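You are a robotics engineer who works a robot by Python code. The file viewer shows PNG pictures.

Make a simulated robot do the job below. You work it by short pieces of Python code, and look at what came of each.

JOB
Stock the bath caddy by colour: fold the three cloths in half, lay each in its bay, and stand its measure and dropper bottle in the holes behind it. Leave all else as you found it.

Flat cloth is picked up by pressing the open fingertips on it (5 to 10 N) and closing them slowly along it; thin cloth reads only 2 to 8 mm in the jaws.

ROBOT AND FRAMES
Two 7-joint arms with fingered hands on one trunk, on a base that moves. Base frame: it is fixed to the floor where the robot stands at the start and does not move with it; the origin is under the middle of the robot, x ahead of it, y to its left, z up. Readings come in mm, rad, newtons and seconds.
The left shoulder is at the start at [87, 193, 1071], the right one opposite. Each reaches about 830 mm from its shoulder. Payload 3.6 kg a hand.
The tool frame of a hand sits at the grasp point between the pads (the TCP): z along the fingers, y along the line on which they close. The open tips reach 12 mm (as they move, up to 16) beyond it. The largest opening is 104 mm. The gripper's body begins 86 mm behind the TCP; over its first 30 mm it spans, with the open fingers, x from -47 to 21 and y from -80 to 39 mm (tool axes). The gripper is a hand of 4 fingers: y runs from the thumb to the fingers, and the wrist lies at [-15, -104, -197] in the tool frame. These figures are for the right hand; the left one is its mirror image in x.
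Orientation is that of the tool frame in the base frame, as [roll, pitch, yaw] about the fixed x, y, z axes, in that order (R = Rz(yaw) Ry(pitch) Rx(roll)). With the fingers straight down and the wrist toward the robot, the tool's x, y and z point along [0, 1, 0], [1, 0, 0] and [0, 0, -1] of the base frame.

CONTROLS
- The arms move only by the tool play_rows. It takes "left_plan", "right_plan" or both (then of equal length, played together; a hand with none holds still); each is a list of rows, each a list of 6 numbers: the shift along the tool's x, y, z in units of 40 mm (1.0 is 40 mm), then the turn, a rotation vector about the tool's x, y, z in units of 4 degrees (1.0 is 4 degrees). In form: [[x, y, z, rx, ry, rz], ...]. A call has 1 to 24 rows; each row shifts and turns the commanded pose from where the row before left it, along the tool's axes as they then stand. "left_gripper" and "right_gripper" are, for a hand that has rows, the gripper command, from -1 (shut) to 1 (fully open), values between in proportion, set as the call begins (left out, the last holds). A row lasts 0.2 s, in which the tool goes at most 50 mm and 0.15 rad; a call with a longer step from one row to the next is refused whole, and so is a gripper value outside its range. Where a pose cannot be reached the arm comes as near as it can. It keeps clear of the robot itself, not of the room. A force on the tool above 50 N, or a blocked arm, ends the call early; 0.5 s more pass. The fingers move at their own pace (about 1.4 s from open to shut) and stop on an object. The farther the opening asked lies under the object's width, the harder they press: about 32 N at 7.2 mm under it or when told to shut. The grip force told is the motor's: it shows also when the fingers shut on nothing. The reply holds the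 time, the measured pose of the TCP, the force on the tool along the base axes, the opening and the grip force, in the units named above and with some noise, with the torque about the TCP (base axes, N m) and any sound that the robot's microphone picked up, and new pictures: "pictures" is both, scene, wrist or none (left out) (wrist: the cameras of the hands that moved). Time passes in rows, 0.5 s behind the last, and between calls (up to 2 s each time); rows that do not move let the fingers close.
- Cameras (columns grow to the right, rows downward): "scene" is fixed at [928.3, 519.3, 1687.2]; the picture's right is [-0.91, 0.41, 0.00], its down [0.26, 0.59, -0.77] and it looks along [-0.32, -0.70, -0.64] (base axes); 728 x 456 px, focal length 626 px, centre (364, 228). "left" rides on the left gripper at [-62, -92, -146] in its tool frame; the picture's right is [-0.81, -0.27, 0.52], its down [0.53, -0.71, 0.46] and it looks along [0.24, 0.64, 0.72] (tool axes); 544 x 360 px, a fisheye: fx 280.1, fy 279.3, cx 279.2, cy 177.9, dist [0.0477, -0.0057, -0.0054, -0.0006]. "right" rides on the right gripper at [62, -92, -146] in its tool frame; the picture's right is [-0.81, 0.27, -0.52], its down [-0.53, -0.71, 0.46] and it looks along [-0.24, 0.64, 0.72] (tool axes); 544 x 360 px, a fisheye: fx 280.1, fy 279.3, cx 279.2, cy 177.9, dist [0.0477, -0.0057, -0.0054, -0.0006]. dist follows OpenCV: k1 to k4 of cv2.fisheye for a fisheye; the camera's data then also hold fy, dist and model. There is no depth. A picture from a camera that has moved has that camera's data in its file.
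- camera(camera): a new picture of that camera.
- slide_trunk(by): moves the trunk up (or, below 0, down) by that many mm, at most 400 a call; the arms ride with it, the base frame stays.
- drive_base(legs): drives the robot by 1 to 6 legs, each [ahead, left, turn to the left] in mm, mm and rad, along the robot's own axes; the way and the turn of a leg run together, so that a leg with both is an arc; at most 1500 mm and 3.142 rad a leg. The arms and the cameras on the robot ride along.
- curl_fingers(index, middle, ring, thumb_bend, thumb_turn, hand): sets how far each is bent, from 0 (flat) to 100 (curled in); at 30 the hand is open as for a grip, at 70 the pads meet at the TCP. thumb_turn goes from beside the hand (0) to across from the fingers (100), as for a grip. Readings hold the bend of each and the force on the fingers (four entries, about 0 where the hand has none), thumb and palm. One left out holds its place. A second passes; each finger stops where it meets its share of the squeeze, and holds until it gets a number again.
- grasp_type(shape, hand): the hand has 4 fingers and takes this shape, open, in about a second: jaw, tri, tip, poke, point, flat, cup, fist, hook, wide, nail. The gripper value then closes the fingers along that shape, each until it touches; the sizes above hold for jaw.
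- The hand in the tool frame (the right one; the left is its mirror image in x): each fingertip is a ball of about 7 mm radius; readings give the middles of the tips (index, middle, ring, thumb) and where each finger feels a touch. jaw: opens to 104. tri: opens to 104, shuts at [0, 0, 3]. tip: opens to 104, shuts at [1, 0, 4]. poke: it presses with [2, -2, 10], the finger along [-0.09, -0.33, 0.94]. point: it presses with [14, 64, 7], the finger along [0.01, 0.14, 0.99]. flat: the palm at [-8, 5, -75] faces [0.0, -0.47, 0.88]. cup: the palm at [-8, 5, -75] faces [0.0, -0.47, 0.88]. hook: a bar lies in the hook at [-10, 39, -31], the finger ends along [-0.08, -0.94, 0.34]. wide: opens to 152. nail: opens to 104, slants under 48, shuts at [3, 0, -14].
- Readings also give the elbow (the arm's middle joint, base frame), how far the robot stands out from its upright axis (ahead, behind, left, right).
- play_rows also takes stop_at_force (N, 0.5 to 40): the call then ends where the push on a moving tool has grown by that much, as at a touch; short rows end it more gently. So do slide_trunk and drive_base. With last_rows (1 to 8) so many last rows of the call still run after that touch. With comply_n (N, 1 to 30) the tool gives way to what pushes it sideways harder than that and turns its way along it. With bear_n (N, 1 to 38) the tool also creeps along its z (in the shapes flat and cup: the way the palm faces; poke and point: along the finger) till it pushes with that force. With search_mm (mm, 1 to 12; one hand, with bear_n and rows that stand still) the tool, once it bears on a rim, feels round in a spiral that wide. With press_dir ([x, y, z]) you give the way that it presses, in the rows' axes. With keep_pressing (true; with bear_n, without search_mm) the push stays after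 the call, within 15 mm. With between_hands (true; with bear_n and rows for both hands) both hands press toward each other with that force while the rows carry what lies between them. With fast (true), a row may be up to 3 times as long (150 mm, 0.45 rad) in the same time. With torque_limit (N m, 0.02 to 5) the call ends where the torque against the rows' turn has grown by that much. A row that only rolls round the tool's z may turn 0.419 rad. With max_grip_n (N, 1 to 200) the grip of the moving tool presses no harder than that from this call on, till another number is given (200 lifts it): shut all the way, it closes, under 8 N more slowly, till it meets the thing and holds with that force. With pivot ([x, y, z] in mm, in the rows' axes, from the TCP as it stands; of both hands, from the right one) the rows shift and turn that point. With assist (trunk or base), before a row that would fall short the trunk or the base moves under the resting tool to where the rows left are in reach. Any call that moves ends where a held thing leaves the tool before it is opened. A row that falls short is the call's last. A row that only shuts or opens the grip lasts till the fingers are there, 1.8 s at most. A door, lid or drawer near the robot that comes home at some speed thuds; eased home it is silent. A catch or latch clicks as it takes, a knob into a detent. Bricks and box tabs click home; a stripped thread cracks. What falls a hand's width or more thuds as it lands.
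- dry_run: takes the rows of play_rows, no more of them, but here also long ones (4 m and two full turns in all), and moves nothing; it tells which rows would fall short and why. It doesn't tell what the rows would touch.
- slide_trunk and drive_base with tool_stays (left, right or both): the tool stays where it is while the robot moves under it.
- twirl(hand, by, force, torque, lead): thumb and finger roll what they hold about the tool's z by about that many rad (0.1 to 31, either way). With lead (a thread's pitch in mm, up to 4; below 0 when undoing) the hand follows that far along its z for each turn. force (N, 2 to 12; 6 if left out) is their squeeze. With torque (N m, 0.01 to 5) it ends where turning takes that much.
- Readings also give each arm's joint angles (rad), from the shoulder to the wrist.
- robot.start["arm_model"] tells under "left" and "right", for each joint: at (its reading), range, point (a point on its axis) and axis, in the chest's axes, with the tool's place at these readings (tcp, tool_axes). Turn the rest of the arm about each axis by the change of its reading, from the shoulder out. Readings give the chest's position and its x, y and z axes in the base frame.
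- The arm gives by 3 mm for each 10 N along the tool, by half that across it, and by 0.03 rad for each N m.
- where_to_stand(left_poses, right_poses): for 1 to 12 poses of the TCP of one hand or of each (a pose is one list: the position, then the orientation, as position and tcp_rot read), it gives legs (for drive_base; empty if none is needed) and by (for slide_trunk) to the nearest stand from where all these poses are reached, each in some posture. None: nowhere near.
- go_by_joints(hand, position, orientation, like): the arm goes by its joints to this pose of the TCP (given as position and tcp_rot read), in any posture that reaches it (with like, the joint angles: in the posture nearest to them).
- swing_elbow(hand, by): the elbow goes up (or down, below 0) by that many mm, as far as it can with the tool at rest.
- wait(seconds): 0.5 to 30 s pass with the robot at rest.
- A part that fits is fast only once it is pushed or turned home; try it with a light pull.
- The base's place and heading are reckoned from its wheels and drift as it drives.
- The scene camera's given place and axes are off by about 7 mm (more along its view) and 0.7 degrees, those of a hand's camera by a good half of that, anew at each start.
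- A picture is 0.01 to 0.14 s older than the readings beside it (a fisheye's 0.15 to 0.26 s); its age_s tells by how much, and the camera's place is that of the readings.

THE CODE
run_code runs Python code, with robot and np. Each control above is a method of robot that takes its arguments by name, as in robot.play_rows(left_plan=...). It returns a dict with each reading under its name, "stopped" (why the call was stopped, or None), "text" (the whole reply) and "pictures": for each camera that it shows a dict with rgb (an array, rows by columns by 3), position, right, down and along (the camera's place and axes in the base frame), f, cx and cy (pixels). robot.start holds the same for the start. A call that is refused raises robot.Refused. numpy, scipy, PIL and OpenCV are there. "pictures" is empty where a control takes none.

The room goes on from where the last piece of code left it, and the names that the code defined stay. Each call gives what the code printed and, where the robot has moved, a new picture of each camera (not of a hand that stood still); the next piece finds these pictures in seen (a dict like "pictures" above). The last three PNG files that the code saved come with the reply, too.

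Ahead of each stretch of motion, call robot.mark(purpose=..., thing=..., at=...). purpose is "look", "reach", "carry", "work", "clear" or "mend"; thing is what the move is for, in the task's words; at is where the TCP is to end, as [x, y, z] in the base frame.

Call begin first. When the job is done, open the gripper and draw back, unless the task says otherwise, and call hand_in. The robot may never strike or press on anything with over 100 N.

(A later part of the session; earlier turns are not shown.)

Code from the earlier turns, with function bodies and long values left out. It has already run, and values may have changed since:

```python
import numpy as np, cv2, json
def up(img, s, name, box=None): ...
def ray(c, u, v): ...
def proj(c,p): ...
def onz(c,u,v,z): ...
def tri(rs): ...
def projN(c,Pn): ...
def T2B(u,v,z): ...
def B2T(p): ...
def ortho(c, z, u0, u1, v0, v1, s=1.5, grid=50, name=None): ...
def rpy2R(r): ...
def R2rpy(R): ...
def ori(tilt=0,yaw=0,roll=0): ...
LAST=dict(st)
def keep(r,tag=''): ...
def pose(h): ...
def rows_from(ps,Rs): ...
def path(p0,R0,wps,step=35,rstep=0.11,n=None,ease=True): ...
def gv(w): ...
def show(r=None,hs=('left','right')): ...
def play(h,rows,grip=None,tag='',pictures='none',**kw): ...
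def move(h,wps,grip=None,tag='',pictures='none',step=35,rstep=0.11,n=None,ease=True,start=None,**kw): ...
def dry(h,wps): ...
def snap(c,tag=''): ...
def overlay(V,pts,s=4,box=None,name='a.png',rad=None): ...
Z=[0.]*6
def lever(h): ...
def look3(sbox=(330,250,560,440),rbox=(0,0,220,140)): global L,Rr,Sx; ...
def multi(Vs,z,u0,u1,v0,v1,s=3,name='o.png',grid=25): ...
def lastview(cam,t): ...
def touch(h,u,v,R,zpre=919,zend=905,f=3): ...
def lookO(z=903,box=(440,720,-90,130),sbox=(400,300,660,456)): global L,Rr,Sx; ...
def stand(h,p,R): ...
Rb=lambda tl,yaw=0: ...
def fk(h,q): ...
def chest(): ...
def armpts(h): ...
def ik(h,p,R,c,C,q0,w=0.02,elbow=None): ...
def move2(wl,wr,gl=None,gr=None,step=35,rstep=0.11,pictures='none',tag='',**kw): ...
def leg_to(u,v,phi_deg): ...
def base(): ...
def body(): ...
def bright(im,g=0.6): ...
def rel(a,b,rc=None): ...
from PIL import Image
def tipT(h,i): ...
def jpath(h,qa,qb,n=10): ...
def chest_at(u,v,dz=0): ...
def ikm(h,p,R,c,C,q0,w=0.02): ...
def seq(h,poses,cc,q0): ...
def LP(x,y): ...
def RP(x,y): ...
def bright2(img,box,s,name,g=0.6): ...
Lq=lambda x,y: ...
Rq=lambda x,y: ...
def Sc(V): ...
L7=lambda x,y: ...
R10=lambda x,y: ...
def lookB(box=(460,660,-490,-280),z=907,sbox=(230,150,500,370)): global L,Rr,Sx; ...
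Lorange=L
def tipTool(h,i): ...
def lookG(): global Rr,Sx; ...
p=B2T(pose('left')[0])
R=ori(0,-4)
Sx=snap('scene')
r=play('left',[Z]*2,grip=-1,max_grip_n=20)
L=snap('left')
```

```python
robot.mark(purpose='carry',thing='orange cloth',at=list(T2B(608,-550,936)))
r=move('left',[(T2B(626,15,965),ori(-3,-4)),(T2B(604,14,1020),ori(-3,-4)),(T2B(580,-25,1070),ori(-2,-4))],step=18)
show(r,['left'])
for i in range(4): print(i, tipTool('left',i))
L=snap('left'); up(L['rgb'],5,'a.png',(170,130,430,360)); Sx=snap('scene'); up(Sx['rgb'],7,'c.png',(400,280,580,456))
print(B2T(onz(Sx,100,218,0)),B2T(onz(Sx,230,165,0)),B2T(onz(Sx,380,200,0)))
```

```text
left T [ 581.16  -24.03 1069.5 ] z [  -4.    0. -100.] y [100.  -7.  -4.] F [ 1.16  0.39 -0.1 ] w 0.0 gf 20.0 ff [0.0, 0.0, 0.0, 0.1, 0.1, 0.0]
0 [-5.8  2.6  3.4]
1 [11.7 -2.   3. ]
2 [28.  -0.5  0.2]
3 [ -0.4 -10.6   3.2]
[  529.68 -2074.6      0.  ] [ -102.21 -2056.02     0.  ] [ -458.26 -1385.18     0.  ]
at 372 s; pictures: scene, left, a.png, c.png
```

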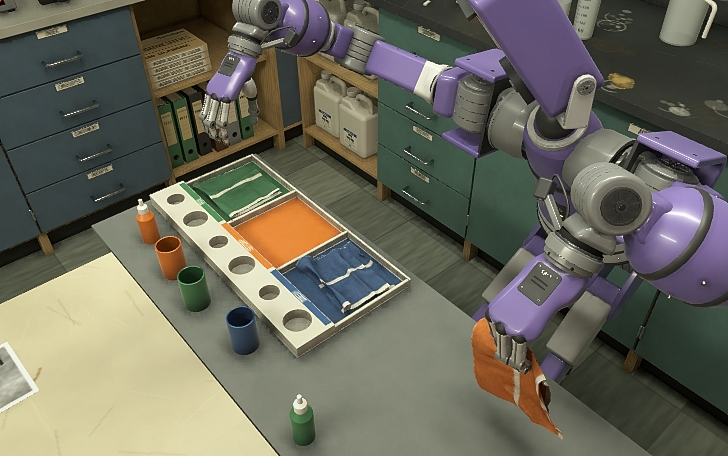

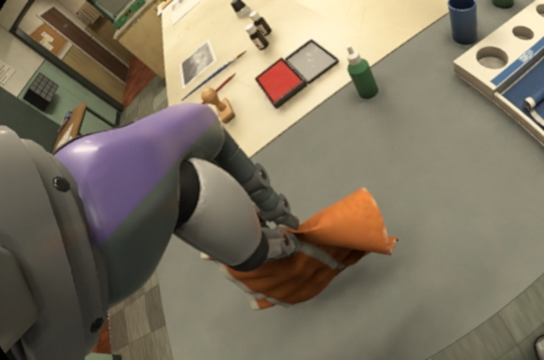

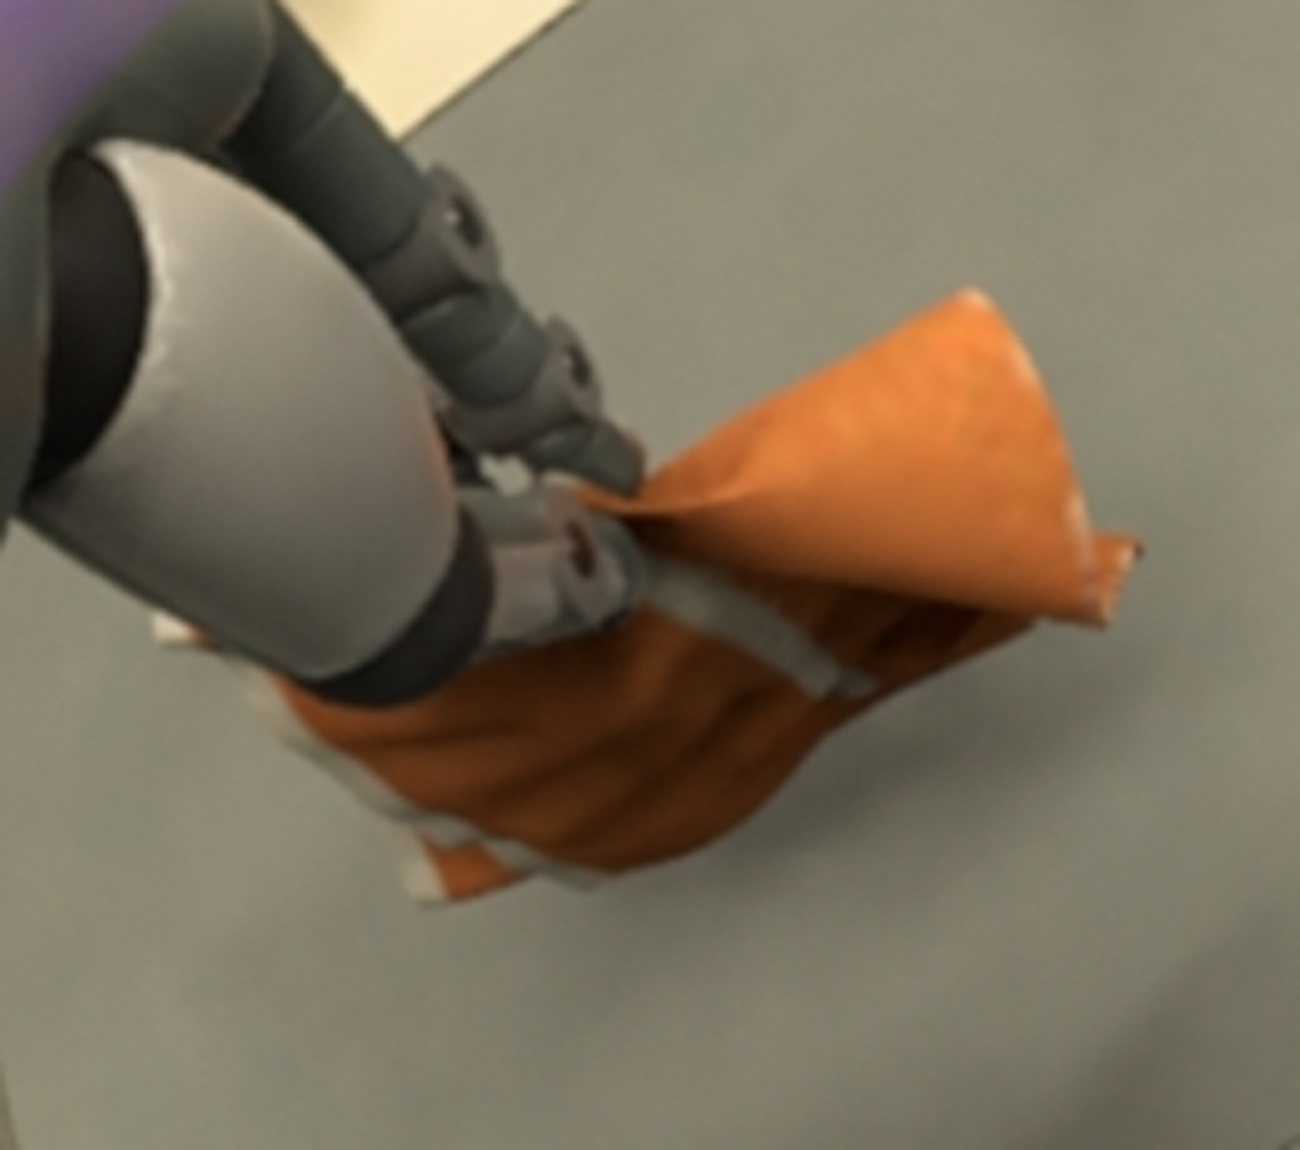

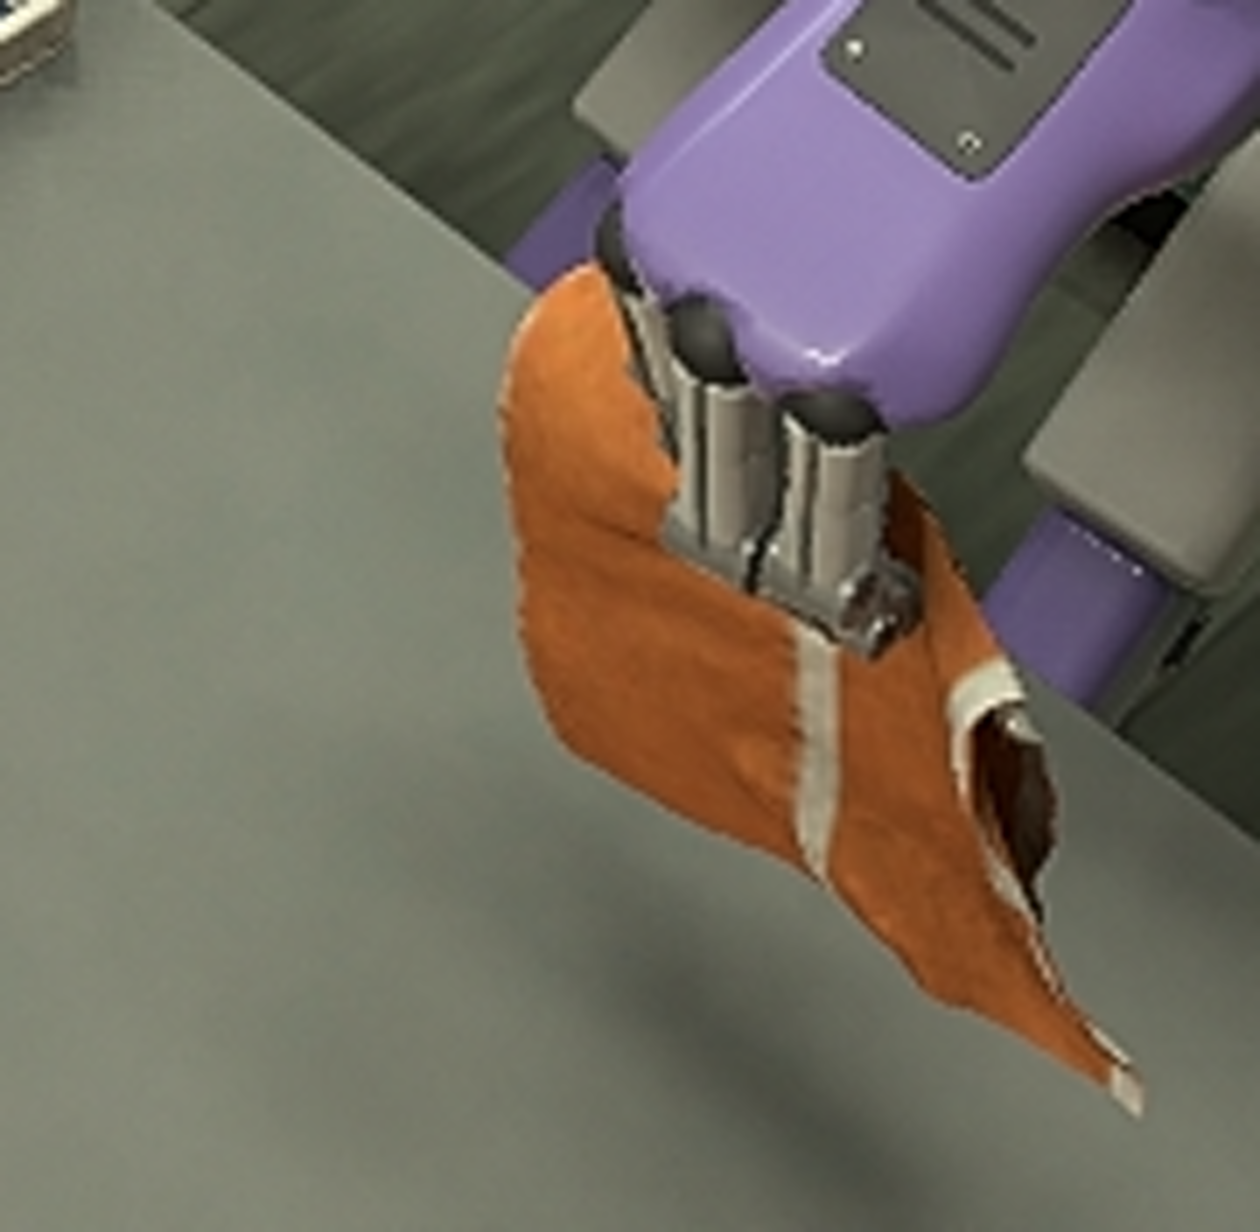

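```python
S=Sc(Sx)
p,e=tri([ray(L,255,310),ray(S,562.1,438.6)]); print('lower left',B2T(p),e)
p,e=tri([ray(L,170+975/5,130+292/5),ray(S,400+590/7,280+265/7)]); print('fold right',B2T(p),e)
p,e=tri([ray(L,170+160/5,130+630/5),ray(S,400+1015/7,280+680/7)]); print('fold left',B2T(p),e)
p,e=tri([ray(L,170+1138/5,130+545/5),ray(S,400+560/7,280+740/7)]); print('lower right?',B2T(p),e)
for su,sv in ((100,-440),(100,-480)):
    cc=chest_at(su,sv); print('--- stand',su,sv)
    q=seq('left',[('a',T2B(600,-25+sv+263,1070),ori(-2,-4)),('b',T2B(520,-420,1072),ori(-2,-4)),('p0',T2B(455,-550,1055),ori(-3,-6)),('p0b',T2B(455,-550,1030),ori(-5,-6)),('p1',T2B(528,-550,997),ori(-17,-4)),('p3',T2B(609,-550,935),ori(-17,0)),
       ('bcup',T2B(762,-378,950),ori(10,-10)),('bbig',T2B(683,-343,955),ori(10,-10)),('via',T2B(720,-100,1040),ori(20,20)),('bbot',T2B(786,145,950),ori(20,35)),('bsmall',T2B(683,-423,955),ori(20,-10)),('gbot',T2B(785,-187,950),ori(15,5)),('gsmall',T2B(677,-758,955),ori(15,-35))],cc,LAST['left_joint angles'])
    q=seq('right',[('a',T2B(570,-720+sv+263,1046),ori(0,15)),('gcup',T2B(775,-506,950),ori(10,10)),('gbig',T2B(678,-678,955),ori(10,0)),('ocup',T2B(767,-601,950),ori(10,5)),('obig',T2B(681,-510,955),ori(10,10)),('obot',T2B(759,-712,950),ori(10,0)),('osmall',T2B(680,-590,955),ori(10,5))],cc,LAST['right_joint angles'])
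```

```text
lower left [573.87  72.07 975.99] [0.7, 0.7]
fold right [ 567.96  -80.02 1071.98] [3.7, 3.7]
fold left [ 591.97   35.2  1080.96] [1.0, 1.0]
lower right? [567.69 -74.78 935.07] [10.6, 10.6]
--- stand 100 -440
a          [2.52, 1.11, -1.3, 1.97, 1.5, -1.62, 0.79] err 0.0 el [ 343.   16. 1132.] min margin 0.38 j6
b          [2.68, 0.54, -1.35, 2.11, 1.58, -1.73, 1.52] err 0.0 el [ 433. -116. 1210.] min margin 0.28 j6
p0         [2.72, 0.1, -1.35, 1.98, 1.6, -1.74, 1.81] err 0.0 el [ 451. -250. 1238.] min margin 0.25 j1
p0b        [2.68, 0.1, -1.39, 2.01, 1.59, -1.71, 1.83] err 0.0 el [ 458. -250. 1226.] min margin 0.29 j1
p1         [2.57, 0.13, -1.52, 1.71, 1.63, -1.61, 1.54] err 0.0 el [ 475. -244. 1192.] min margin 0.40 j1
p3         [2.43, 0.09, -1.63, 1.48, 1.49, -1.51, 1.41] err 0.0 el [ 490. -256. 1148.] min margin 0.49 j2
bcup       [2.41, 0.59, -1.72, 1.63, 1.07, -1.06, 1.07] err 0.0 el [ 459. -105. 1129.] min margin 0.56 j1
bbig       [2.46, 0.81, -1.72, 2.0, 1.03, -1.16, 1.19] err 0.0 el [ 419.  -47. 1132.] min margin 0.51 j1
via        [2.47, 1.17, -1.55, 1.86, 0.9, -1.33, 1.09] err 0.0 el [ 335.   24. 1113.] min margin 0.50 j1
bbot       [2.26, 1.11, -1.6, 1.03, 0.94, -0.82, 0.79] err 0.0 el [ 357.   15. 1082.] min margin 0.71 j1
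bsmall     [2.27, 0.62, -1.56, 2.05, 0.7, -1.34, 1.39] err 0.0 el [ 460.  -97. 1096.] min margin 0.46 j4
gbot       [2.26, 0.94, -1.55, 1.64, 0.92, -1.06, 0.97] err 0.0 el [ 398.  -17. 1087.] min margin 0.71 j1
gsmall     [2.3, -0.34, -1.57, 0.98, 1.01, -0.97, 0.94] err 0.0 el [ 467. -385. 1105.] min margin 0.06 j2
a          [2.29, 1.47, -1.12, 1.61, 1.69, -1.5, -0.11] err 0.0 el [ 229. -943. 1088.] min margin 0.51 j6
gcup       [2.1, 0.49, -1.28, 1.52, 0.9, -1.25, 0.84] err 0.0 el [ 466. -762. 1056.] min margin 0.75 j6
gbig       [2.05, 1.07, -1.22, 2.01, 0.98, -1.31, 0.93] err 0.0 el [ 349. -897. 1058.] min margin 0.50 j4
ocup       [2.09, 0.72, -1.27, 1.62, 0.94, -1.23, 0.81] err 0.0 el [ 430. -823. 1056.] min margin 0.78 j6
obig       [2.1, 0.66, -1.28, 1.96, 0.89, -1.42, 1.07] err 0.0 el [ 441. -807. 1058.] min margin 0.55 j4
obot       [2.06, 0.94, -1.23, 1.63, 1.01, -1.17, 0.69] err 0.0 el [ 382. -873. 1055.] min margin 0.84 j6
osmall     [2.07, 0.86, -1.24, 2.01, 0.93, -1.39, 1.02] err 0.0 el [ 400. -856. 1056.] min margin 0.50 j4
--- stand 100 -480
a          [2.52, 1.11, -1.3, 1.97, 1.5, -1.62, 0.79] err 0.0 el [ 343.  -24. 1132.] min margin 0.38 j6
b          [2.66, 0.68, -1.33, 2.17, 1.59, -1.73, 1.44] err 0.0 el [ 417. -119. 1197.] min margin 0.27 j6
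p0         [2.72, 0.23, -1.34, 2.1, 1.63, -1.74, 1.8] err 0.0 el [ 450. -250. 1235.] min margin 0.25 j1
p0b        [2.68, 0.23, -1.38, 2.13, 1.61, -1.71, 1.82] err 0.0 el [ 457. -250. 1224.] min margin 0.29 j1
p1         [2.57, 0.25, -1.51, 1.83, 1.64, -1.61, 1.53] err 0.0 el [ 473. -244. 1190.] min margin 0.40 j1
p3         [2.44, 0.21, -1.64, 1.6, 1.49, -1.5, 1.41] err 0.0 el [ 488. -256. 1151.] min margin 0.51 j6
bcup       [2.41, 0.69, -1.72, 1.66, 1.09, -1.02, 0.99] err 0.0 el [ 444. -117. 1125.] min margin 0.56 j1
bbig       [2.46, 0.93, -1.72, 2.02, 1.06, -1.12, 1.1] err 0.0 el [ 395.  -61. 1125.] min margin 0.49 j4
via        [2.47, 1.23, -1.55, 1.81, 0.93, -1.25, 0.99] err 0.0 el [ 318.   -6. 1107.] min margin 0.50 j1
bbot       [2.23, 1.06, -1.56, 0.81, 1.07, -0.74, 0.57] err 0.0 el [ 369.  -34. 1080.] min margin 0.73 j1
bsmall     [2.23, 0.75, -1.51, 2.1, 0.71, -1.3, 1.31] err 0.0 el [ 439. -103. 1084.] min margin 0.41 j4
gbot       [2.21, 1.01, -1.49, 1.61, 0.96, -1.02, 0.86] err 0.0 el [ 382.  -43. 1079.] min margin 0.75 j1
gsmall     [2.3, -0.18, -1.57, 1.2, 0.97, -1.0, 1.01] err 0.0 el [ 485. -380. 1107.] min margin 0.22 j2
a          [2.29, 1.47, -1.12, 1.61, 1.69, -1.5, -0.11] err 0.0 el [ 229. -983. 1088.] min margin 0.51 j6
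gcup       [2.11, 0.39, -1.3, 1.47, 0.87, -1.27, 0.89] err 0.0 el [ 477. -773. 1059.] min margin 0.73 j6
gbig       [2.07, 0.97, -1.23, 2.03, 0.93, -1.38, 1.02] err 0.0 el [ 375. -919. 1058.] min margin 0.48 j4
ocup       [2.1, 0.63, -1.28, 1.61, 0.9, -1.27, 0.88] err 0.0 el [ 446. -839. 1057.] min margin 0.73 j6
obig       [2.11, 0.54, -1.3, 1.91, 0.86, -1.47, 1.12] err 0.0 el [ 460. -815. 1060.] min margin 0.54 j6
obot       [2.07, 0.87, -1.25, 1.66, 0.96, -1.22, 0.79] err 0.0 el [ 399. -898. 1055.] min margin 0.79 j6
osmall     [2.09, 0.75, -1.27, 2.0, 0.89, -1.45, 1.09] err 0.0 el [ 424. -870. 1058.] min margin 0.52 j4
at 372 s; pictures: none, as the robot has not moved
```

```python
leg=leg_to(100,-480,0); print(leg)
r=keep(robot.drive_base(legs=[leg])); print(r['stopped'], base())
show(r)
for i in range(4): print(i, tipTool('left',i))
L=snap('left'); Rr=snap('right'); Sx=snap('scene'); up(L['rgb'],2.5,'a.png'); up(Rr['rgb'],2.5,'b.png')
multi([L,Rr,Sx],925,600,740,-830,-280,s=1.2)
Image.fromarray(np.vstack([ortho(V,925,600,740,-830,-280,s=3,grid=25) for V in (L,Rr,Sx)])).save('o.png')
```

```text
[33.83706663651981, -216.65082896939055, 0.0187246558310587]
None (array([  95.27, -486.18]), 0.2)
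left T [ 609.81 -240.85 1068.4 ] z [  -4.    1. -100.] y [100.  -5.  -4.] F [0.81 0.28 0.  ] w 0.0 gf 20.0 ff [0.0, 0.0, 0.1, 0.1, 0.1, 0.1]
right T [ 580.13 -937.2  1044.1 ] z [  -0.    1. -100.] y [96. 27.  0.] F [-0.42  0.33 -0.5 ] w 65.8 gf 0.1 ff [0.1, 0.0, 0.0, 0.1, 0.1, 0.0]
0 [-5.8  2.6  3.4]
1 [11.7 -2.   3. ]
2 [28.  -0.5  0.2]
3 [ -0.4 -10.6   3.2]
at 375 s; pictures: scene, right, left, a.png, b.png, o.png
```

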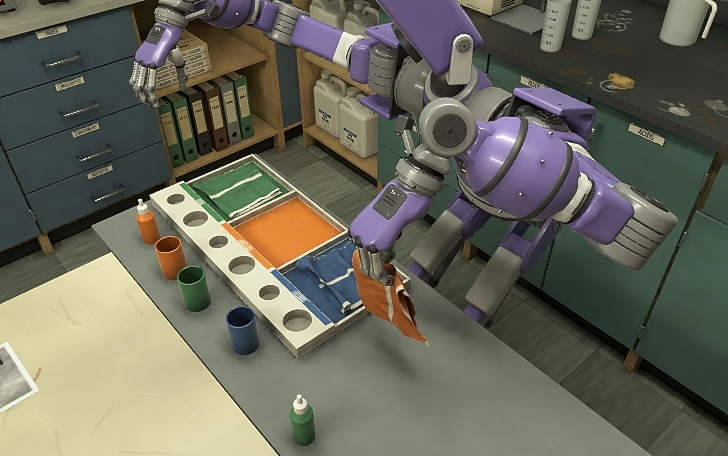

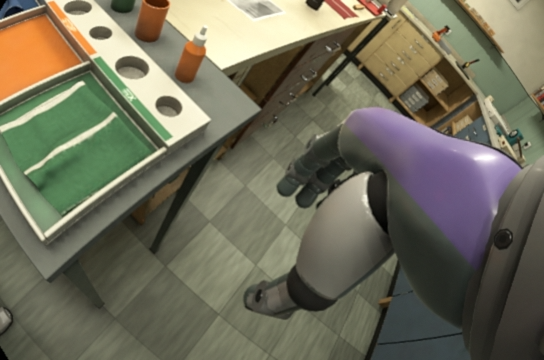

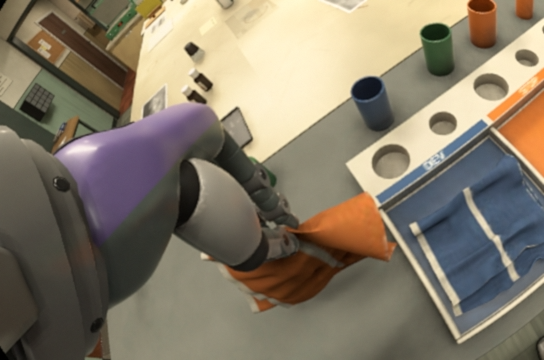

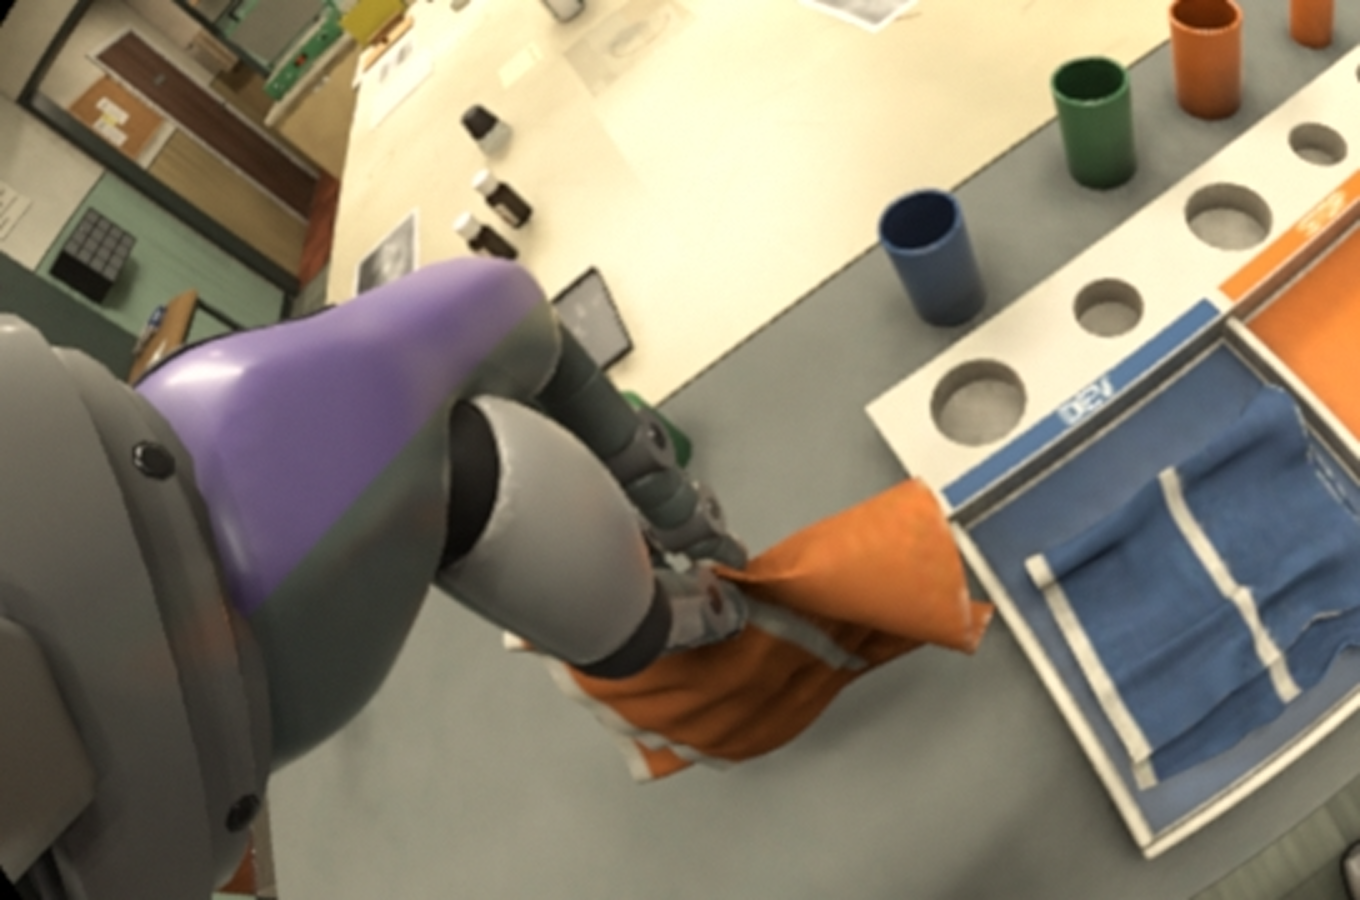

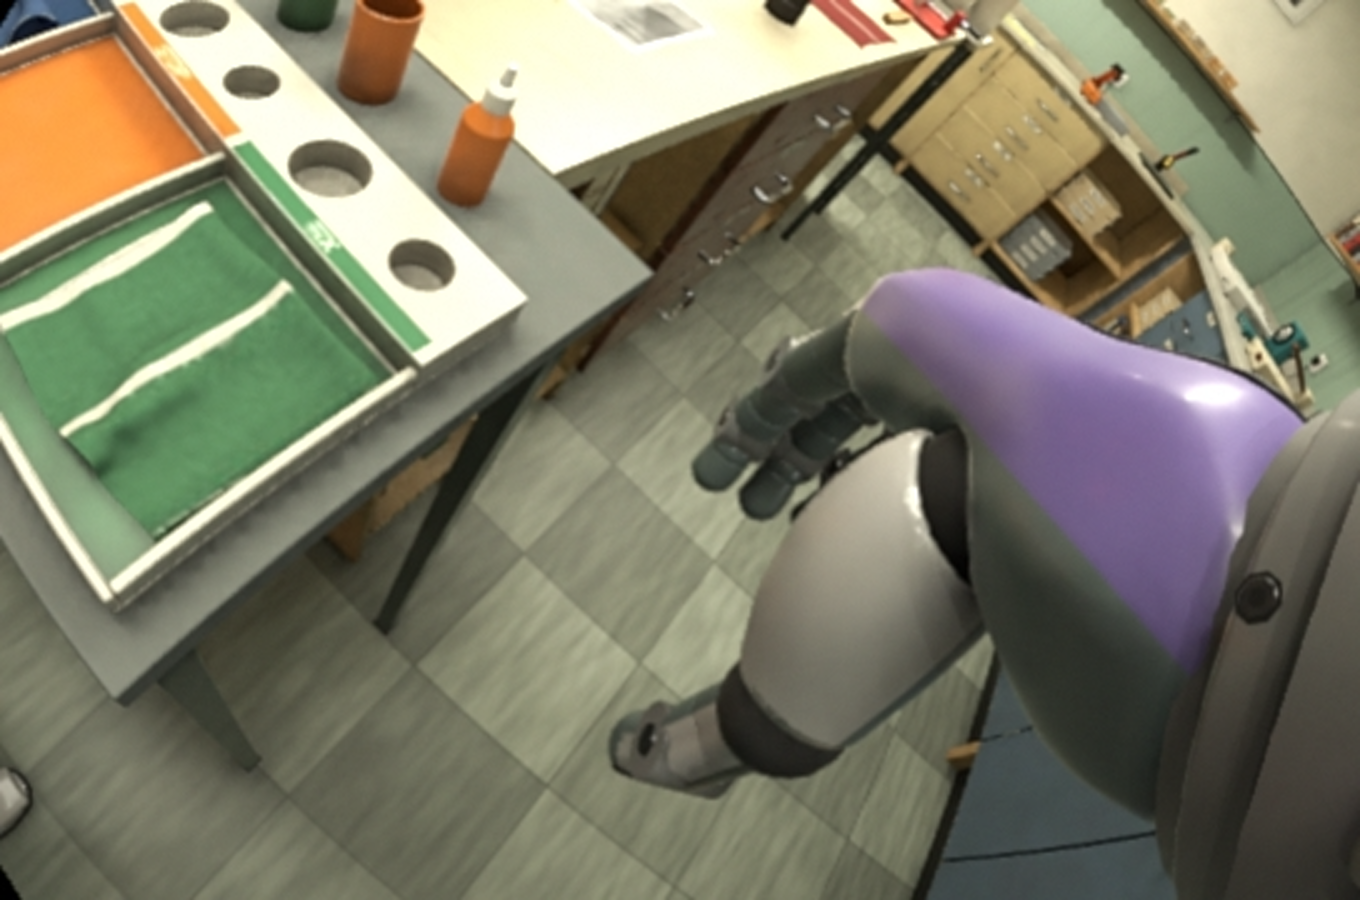

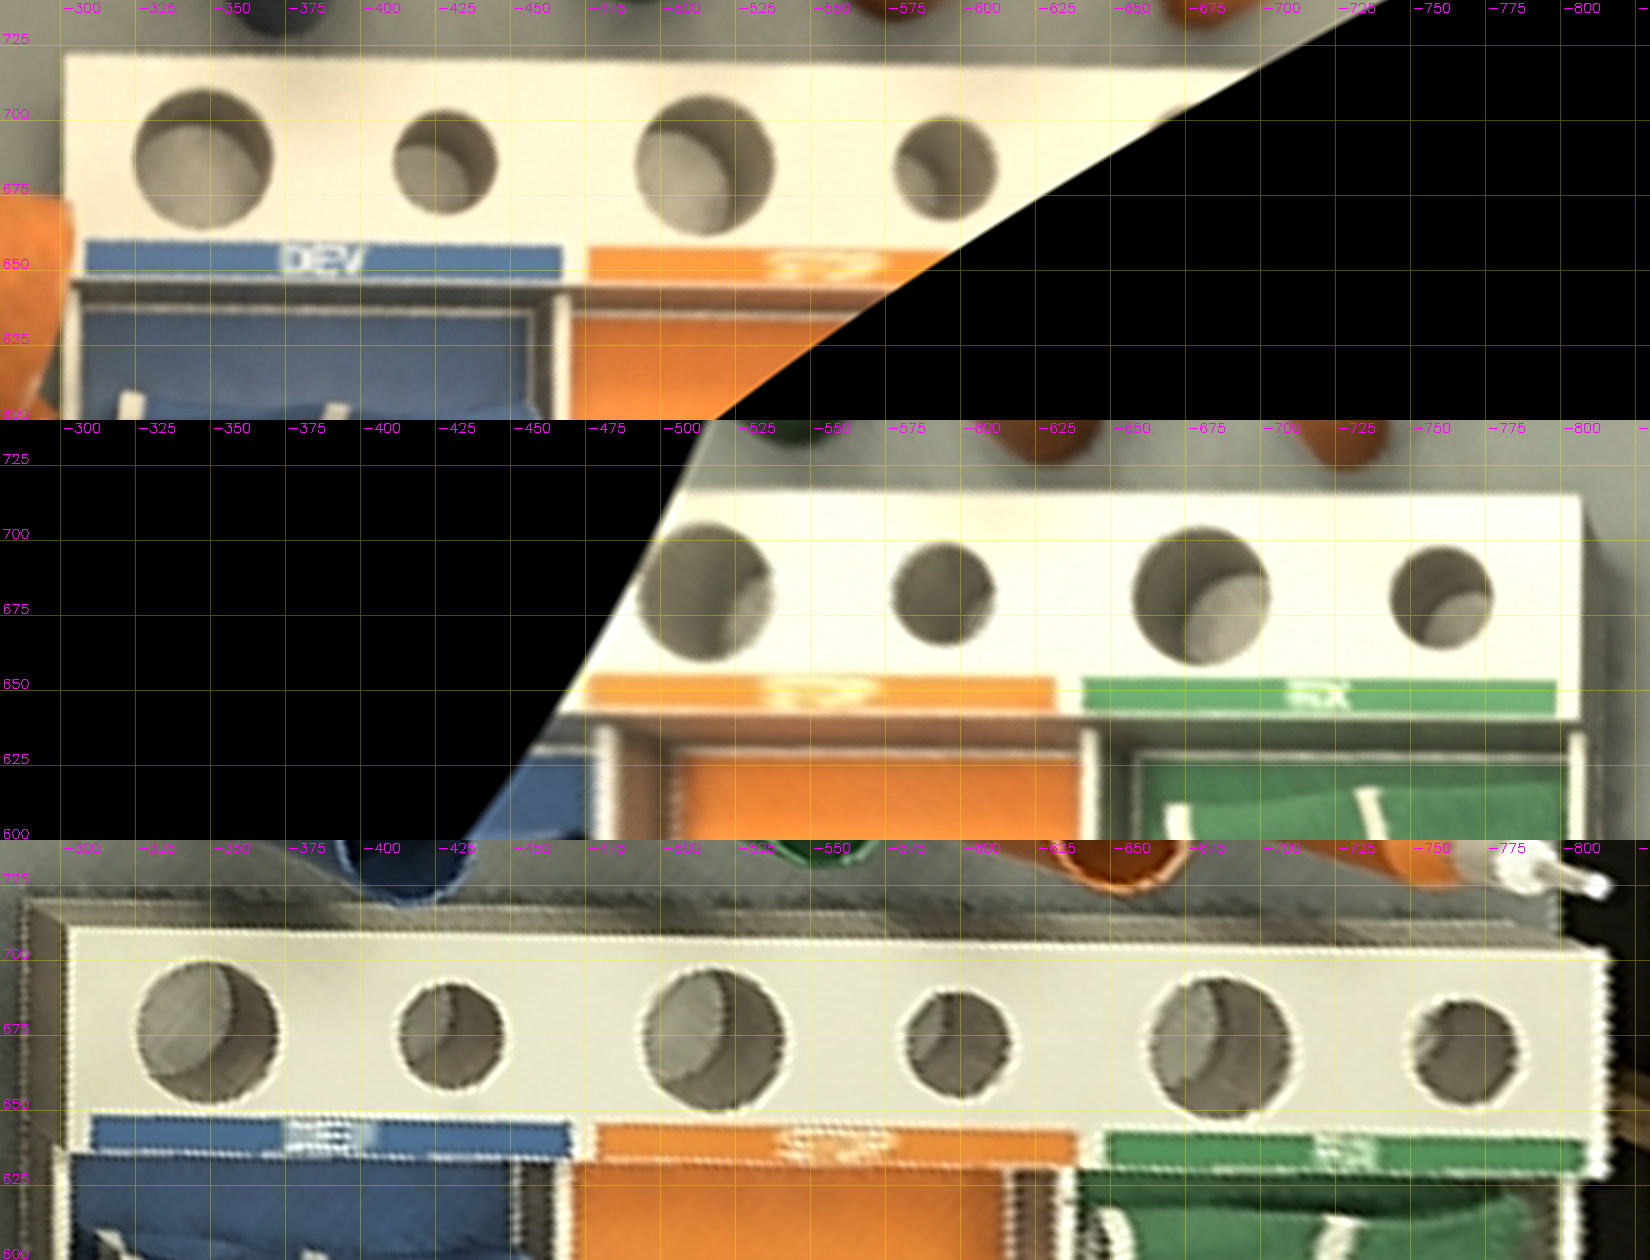

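```python
SOFF=T2B(11,3,0)
robot.mark(purpose='carry',thing='orange cloth',at=list(T2B(614,-556,936)))
w=[(T2B(545,-400,1078),ori(-2,-3,-4)),(T2B(468,-558,1066),ori(-3,-2,-8))]
print(dry('left',w+[(T2B(457,-558,1028),ori(-5,-2,-8)),(T2B(533,-558,995),ori(-17,2,-4)),(T2B(614,-556,936),ori(-17,6,0))])[:200])
r=move('left',w,step=30)
show(r,['left'])
def lookO():
    global L,Rr,Sx
    L=snap('left'); up(L['rgb'],2.5,'a.png'); Sx=snap('scene'); up(Sx['rgb'],7,'c.png',(220,110,400,290)); Rr=snap('right')
lookO()
```

```text
left hand would fall short: row 2, 3 (row 2: the arm would meet the robot's body; short by 22.0 mm and 0.017 rad; another posture of the arm reaches the last pose; with assist the robot looks for a pl
left T [ 478.41 -538.1  1071.  ] z [ -5. -13. -99.] y [100.  -3.  -5.] F [-0.09 -0.29  0.5 ] w 0.0 gf 19.8 ff [0.1, 0.0, 0.1, 0.0, 0.0, 0.0]
at 380 s; pictures: scene, left, a.png, c.png
```

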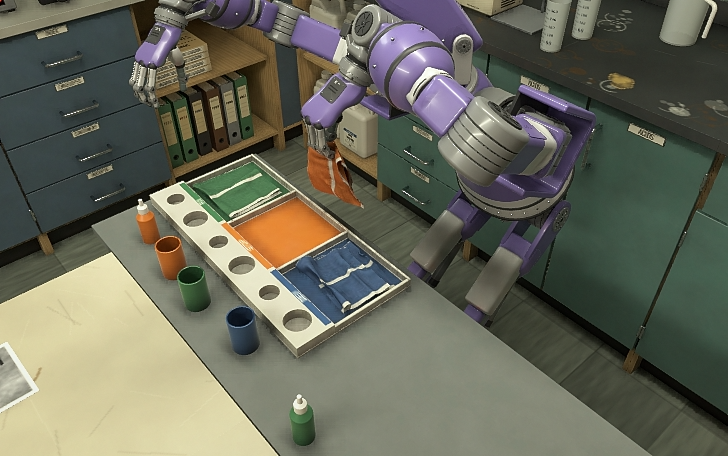

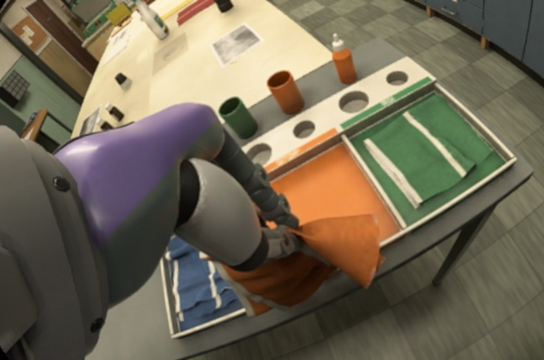

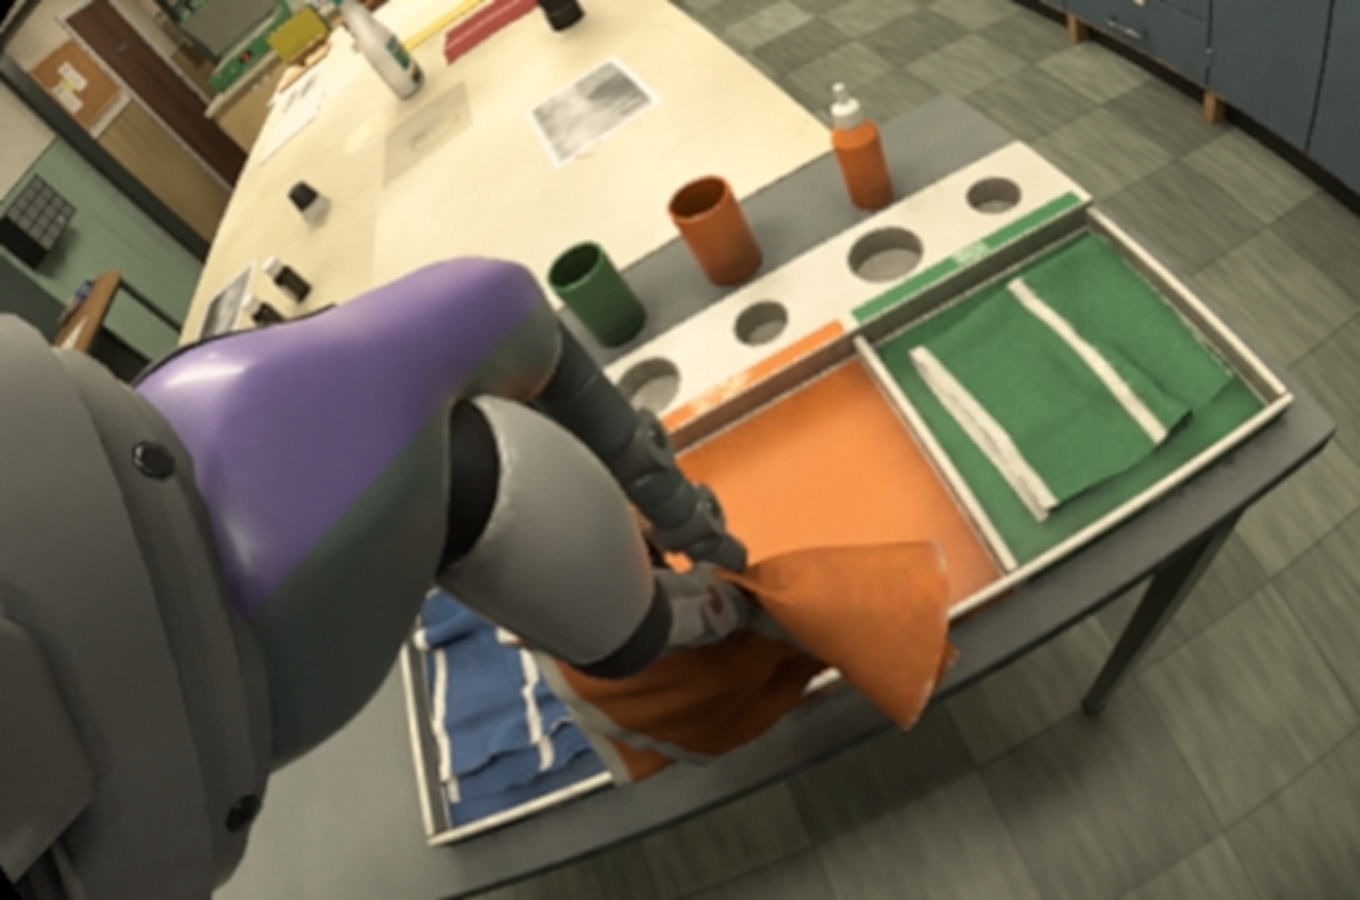

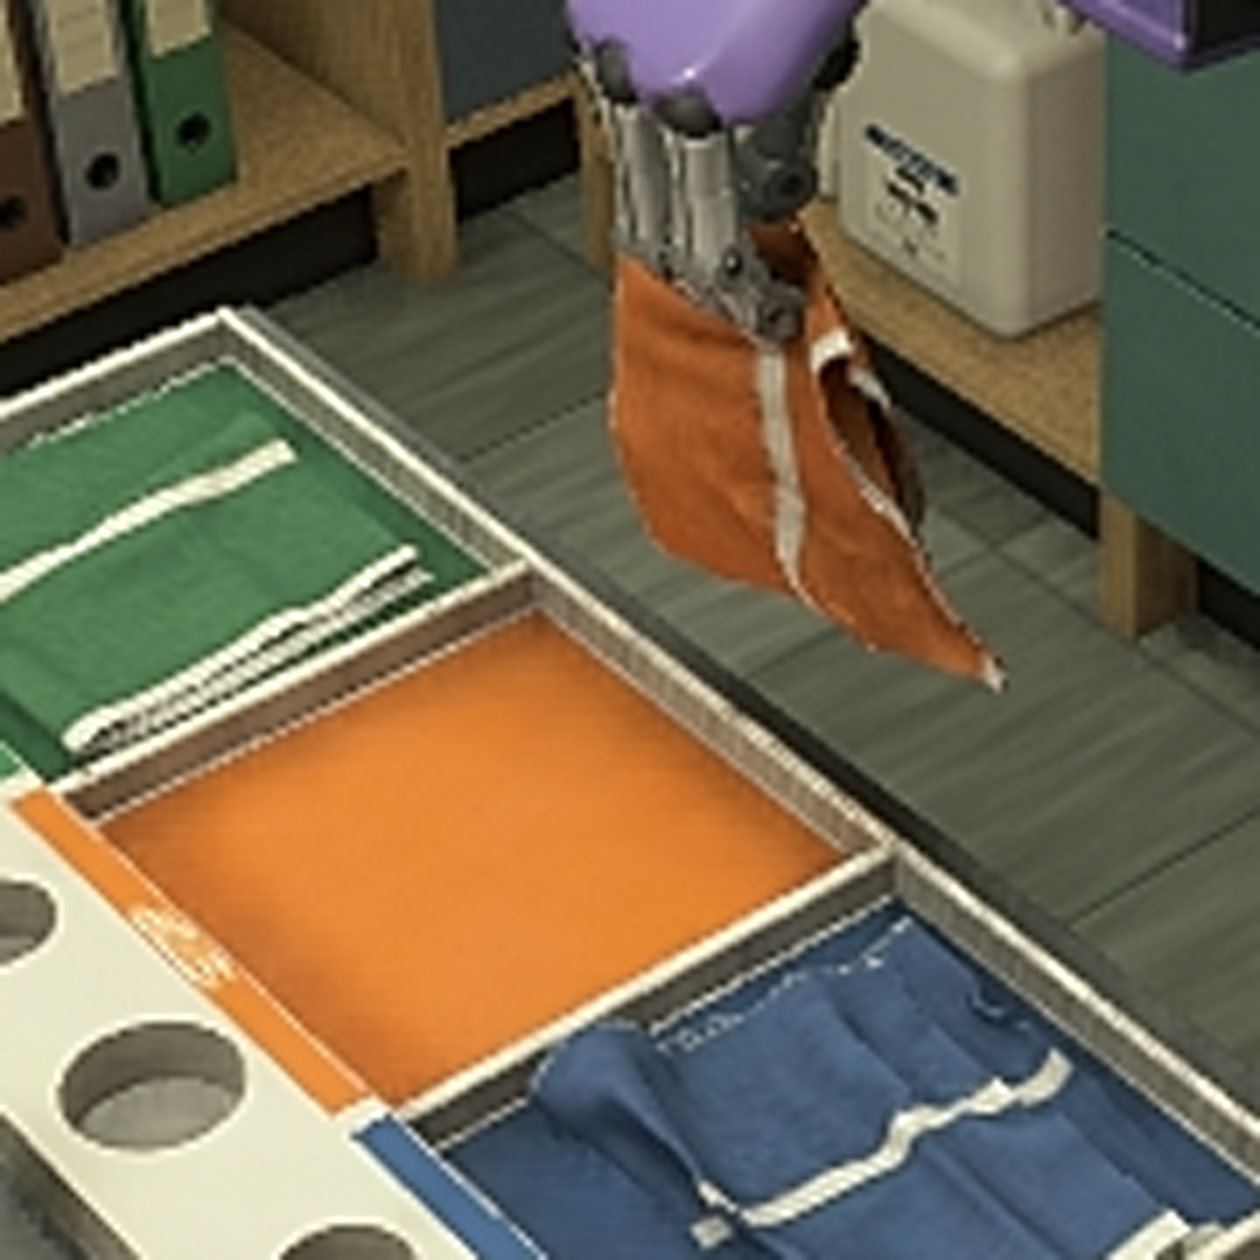

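```python
S=Sc(Sx)
for nm,a,b in (('lower left',(254,312),(362.6,208)),('lower right',(381,261),(313.9,187.9)),('fold left',(203,255),(220+832/7,110+345/7))):
    p,e=tri([ray(L,*a),ray(S,*b)]); print(nm,B2T(p),e)
for z in (945,960,975): print(z,'lower stripe',B2T(onz(S,220+797/7,110+592/7,z)),'upper right',B2T(onz(L,363,291,z)),'lower right',B2T(onz(L,381,261,z)),B2T(onz(S,313.9,187.9,z)))
for t,rl in ((-10,-6),(-14,-6),(-14,0)):
    print(t,rl,dry('left',[(T2B(474,-560,1050),ori(t,0,rl)),(T2B(472,-562,1022),ori(t,0,rl)),(T2B(503,-562,1010),ori(t-3,2,rl)),(T2B(535,-560,992),ori(-19,4,rl/2)),(T2B(614,-556,936),ori(-17,6,0))])[:260])
```

```text
lower left [ 459.05 -455.92  971.88] [4.6, 4.6]
lower right [ 461.46 -592.51  943.16] [1.7, 1.7]
fold left [ 484.36 -482.9  1077.31] [0.2, 0.2]
945 lower stripe [ 447.62 -548.66  945.  ] upper right [ 441.47 -561.94  945.  ] lower right [ 459.76 -591.26  945.  ] [ 463.84 -591.97  945.  ]
960 lower stripe [ 459.78 -532.81  960.  ] upper right [ 438.87 -562.79  960.  ] lower right [ 456.18 -590.56  960.  ] [ 475.66 -575.25  960.  ]
975 lower stripe [ 471.93 -516.96  975.  ] upper right [ 436.26 -563.65  975.  ] lower right [ 452.6  -589.85  975.  ] [ 487.49 -558.52  975.  ]
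-10 -6 every row is in reach
left fingertips at the last pose, as now bent (base frame): [[750.0, -364.0, 929.0], [740.0, -348.0, 931.0], [736.0, -332.0, 933.0], [737.0, -362.0, 933.0]]
-14 -6 every row is in reach
left fingertips at the last pose, as now bent (base frame): [[750.0, -364.0, 929.0], [740.0, -348.0, 931.0], [736.0, -333.0, 933.0], [737.0, -362.0, 933.0]]
-14 0 every row is in reach
left fingertips at the last pose, as now bent (base frame): [[750.0, -364.0, 929.0], [740.0, -348.0, 931.0], [736.0, -332.0, 933.0], [737.0, -362.0, 933.0]]
at 380 s; pictures: scene
```

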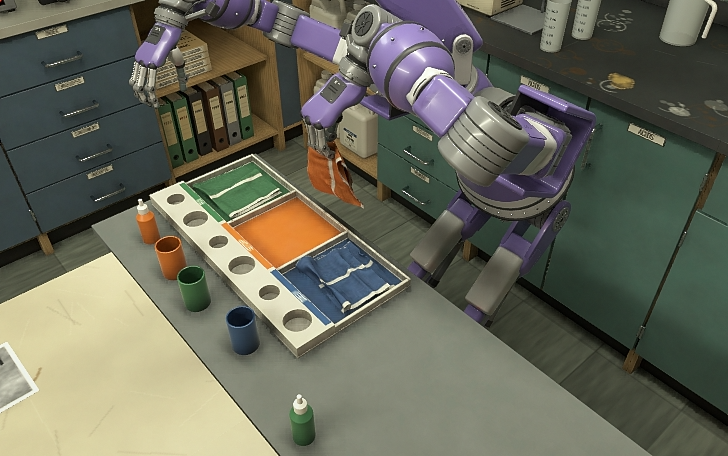

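```python
tt=B2T(np.array([737.,-362,933])); print(tt)
assert abs(tt[0]-603)<4 and abs(tt[1]+557)<4
w=[(T2B(477,-561,1052),ori(-9,0,-6)),(T2B(476,-565,1027),ori(-11,0,-6)),(T2B(505,-565,1011),ori(-14,2,-5)),(T2B(537,-562,992),ori(-19,4,-3))]
d=dry('left',w); print(d[:100]); assert d.startswith('every')
r=move('left',w,step=13)
show(r,['left'])
lookO()
```

```text
[ 602.86 -557.47  933.  ]
every row is in reach
left fingertips at the last pose, as now bent (base frame): [[678.0, -391.0, 9
left T [ 478.28 -538.17 1071.1 ] z [ -5. -13. -99.] y [100.  -3.  -5.] F [-0.82  0.76  0.3 ] w 0.0 gf 19.8 ff [0.1, 0.0, 0.0, 0.0, 0.0, 0.0]
at 381 s; pictures: scene, a.png, c.png
```

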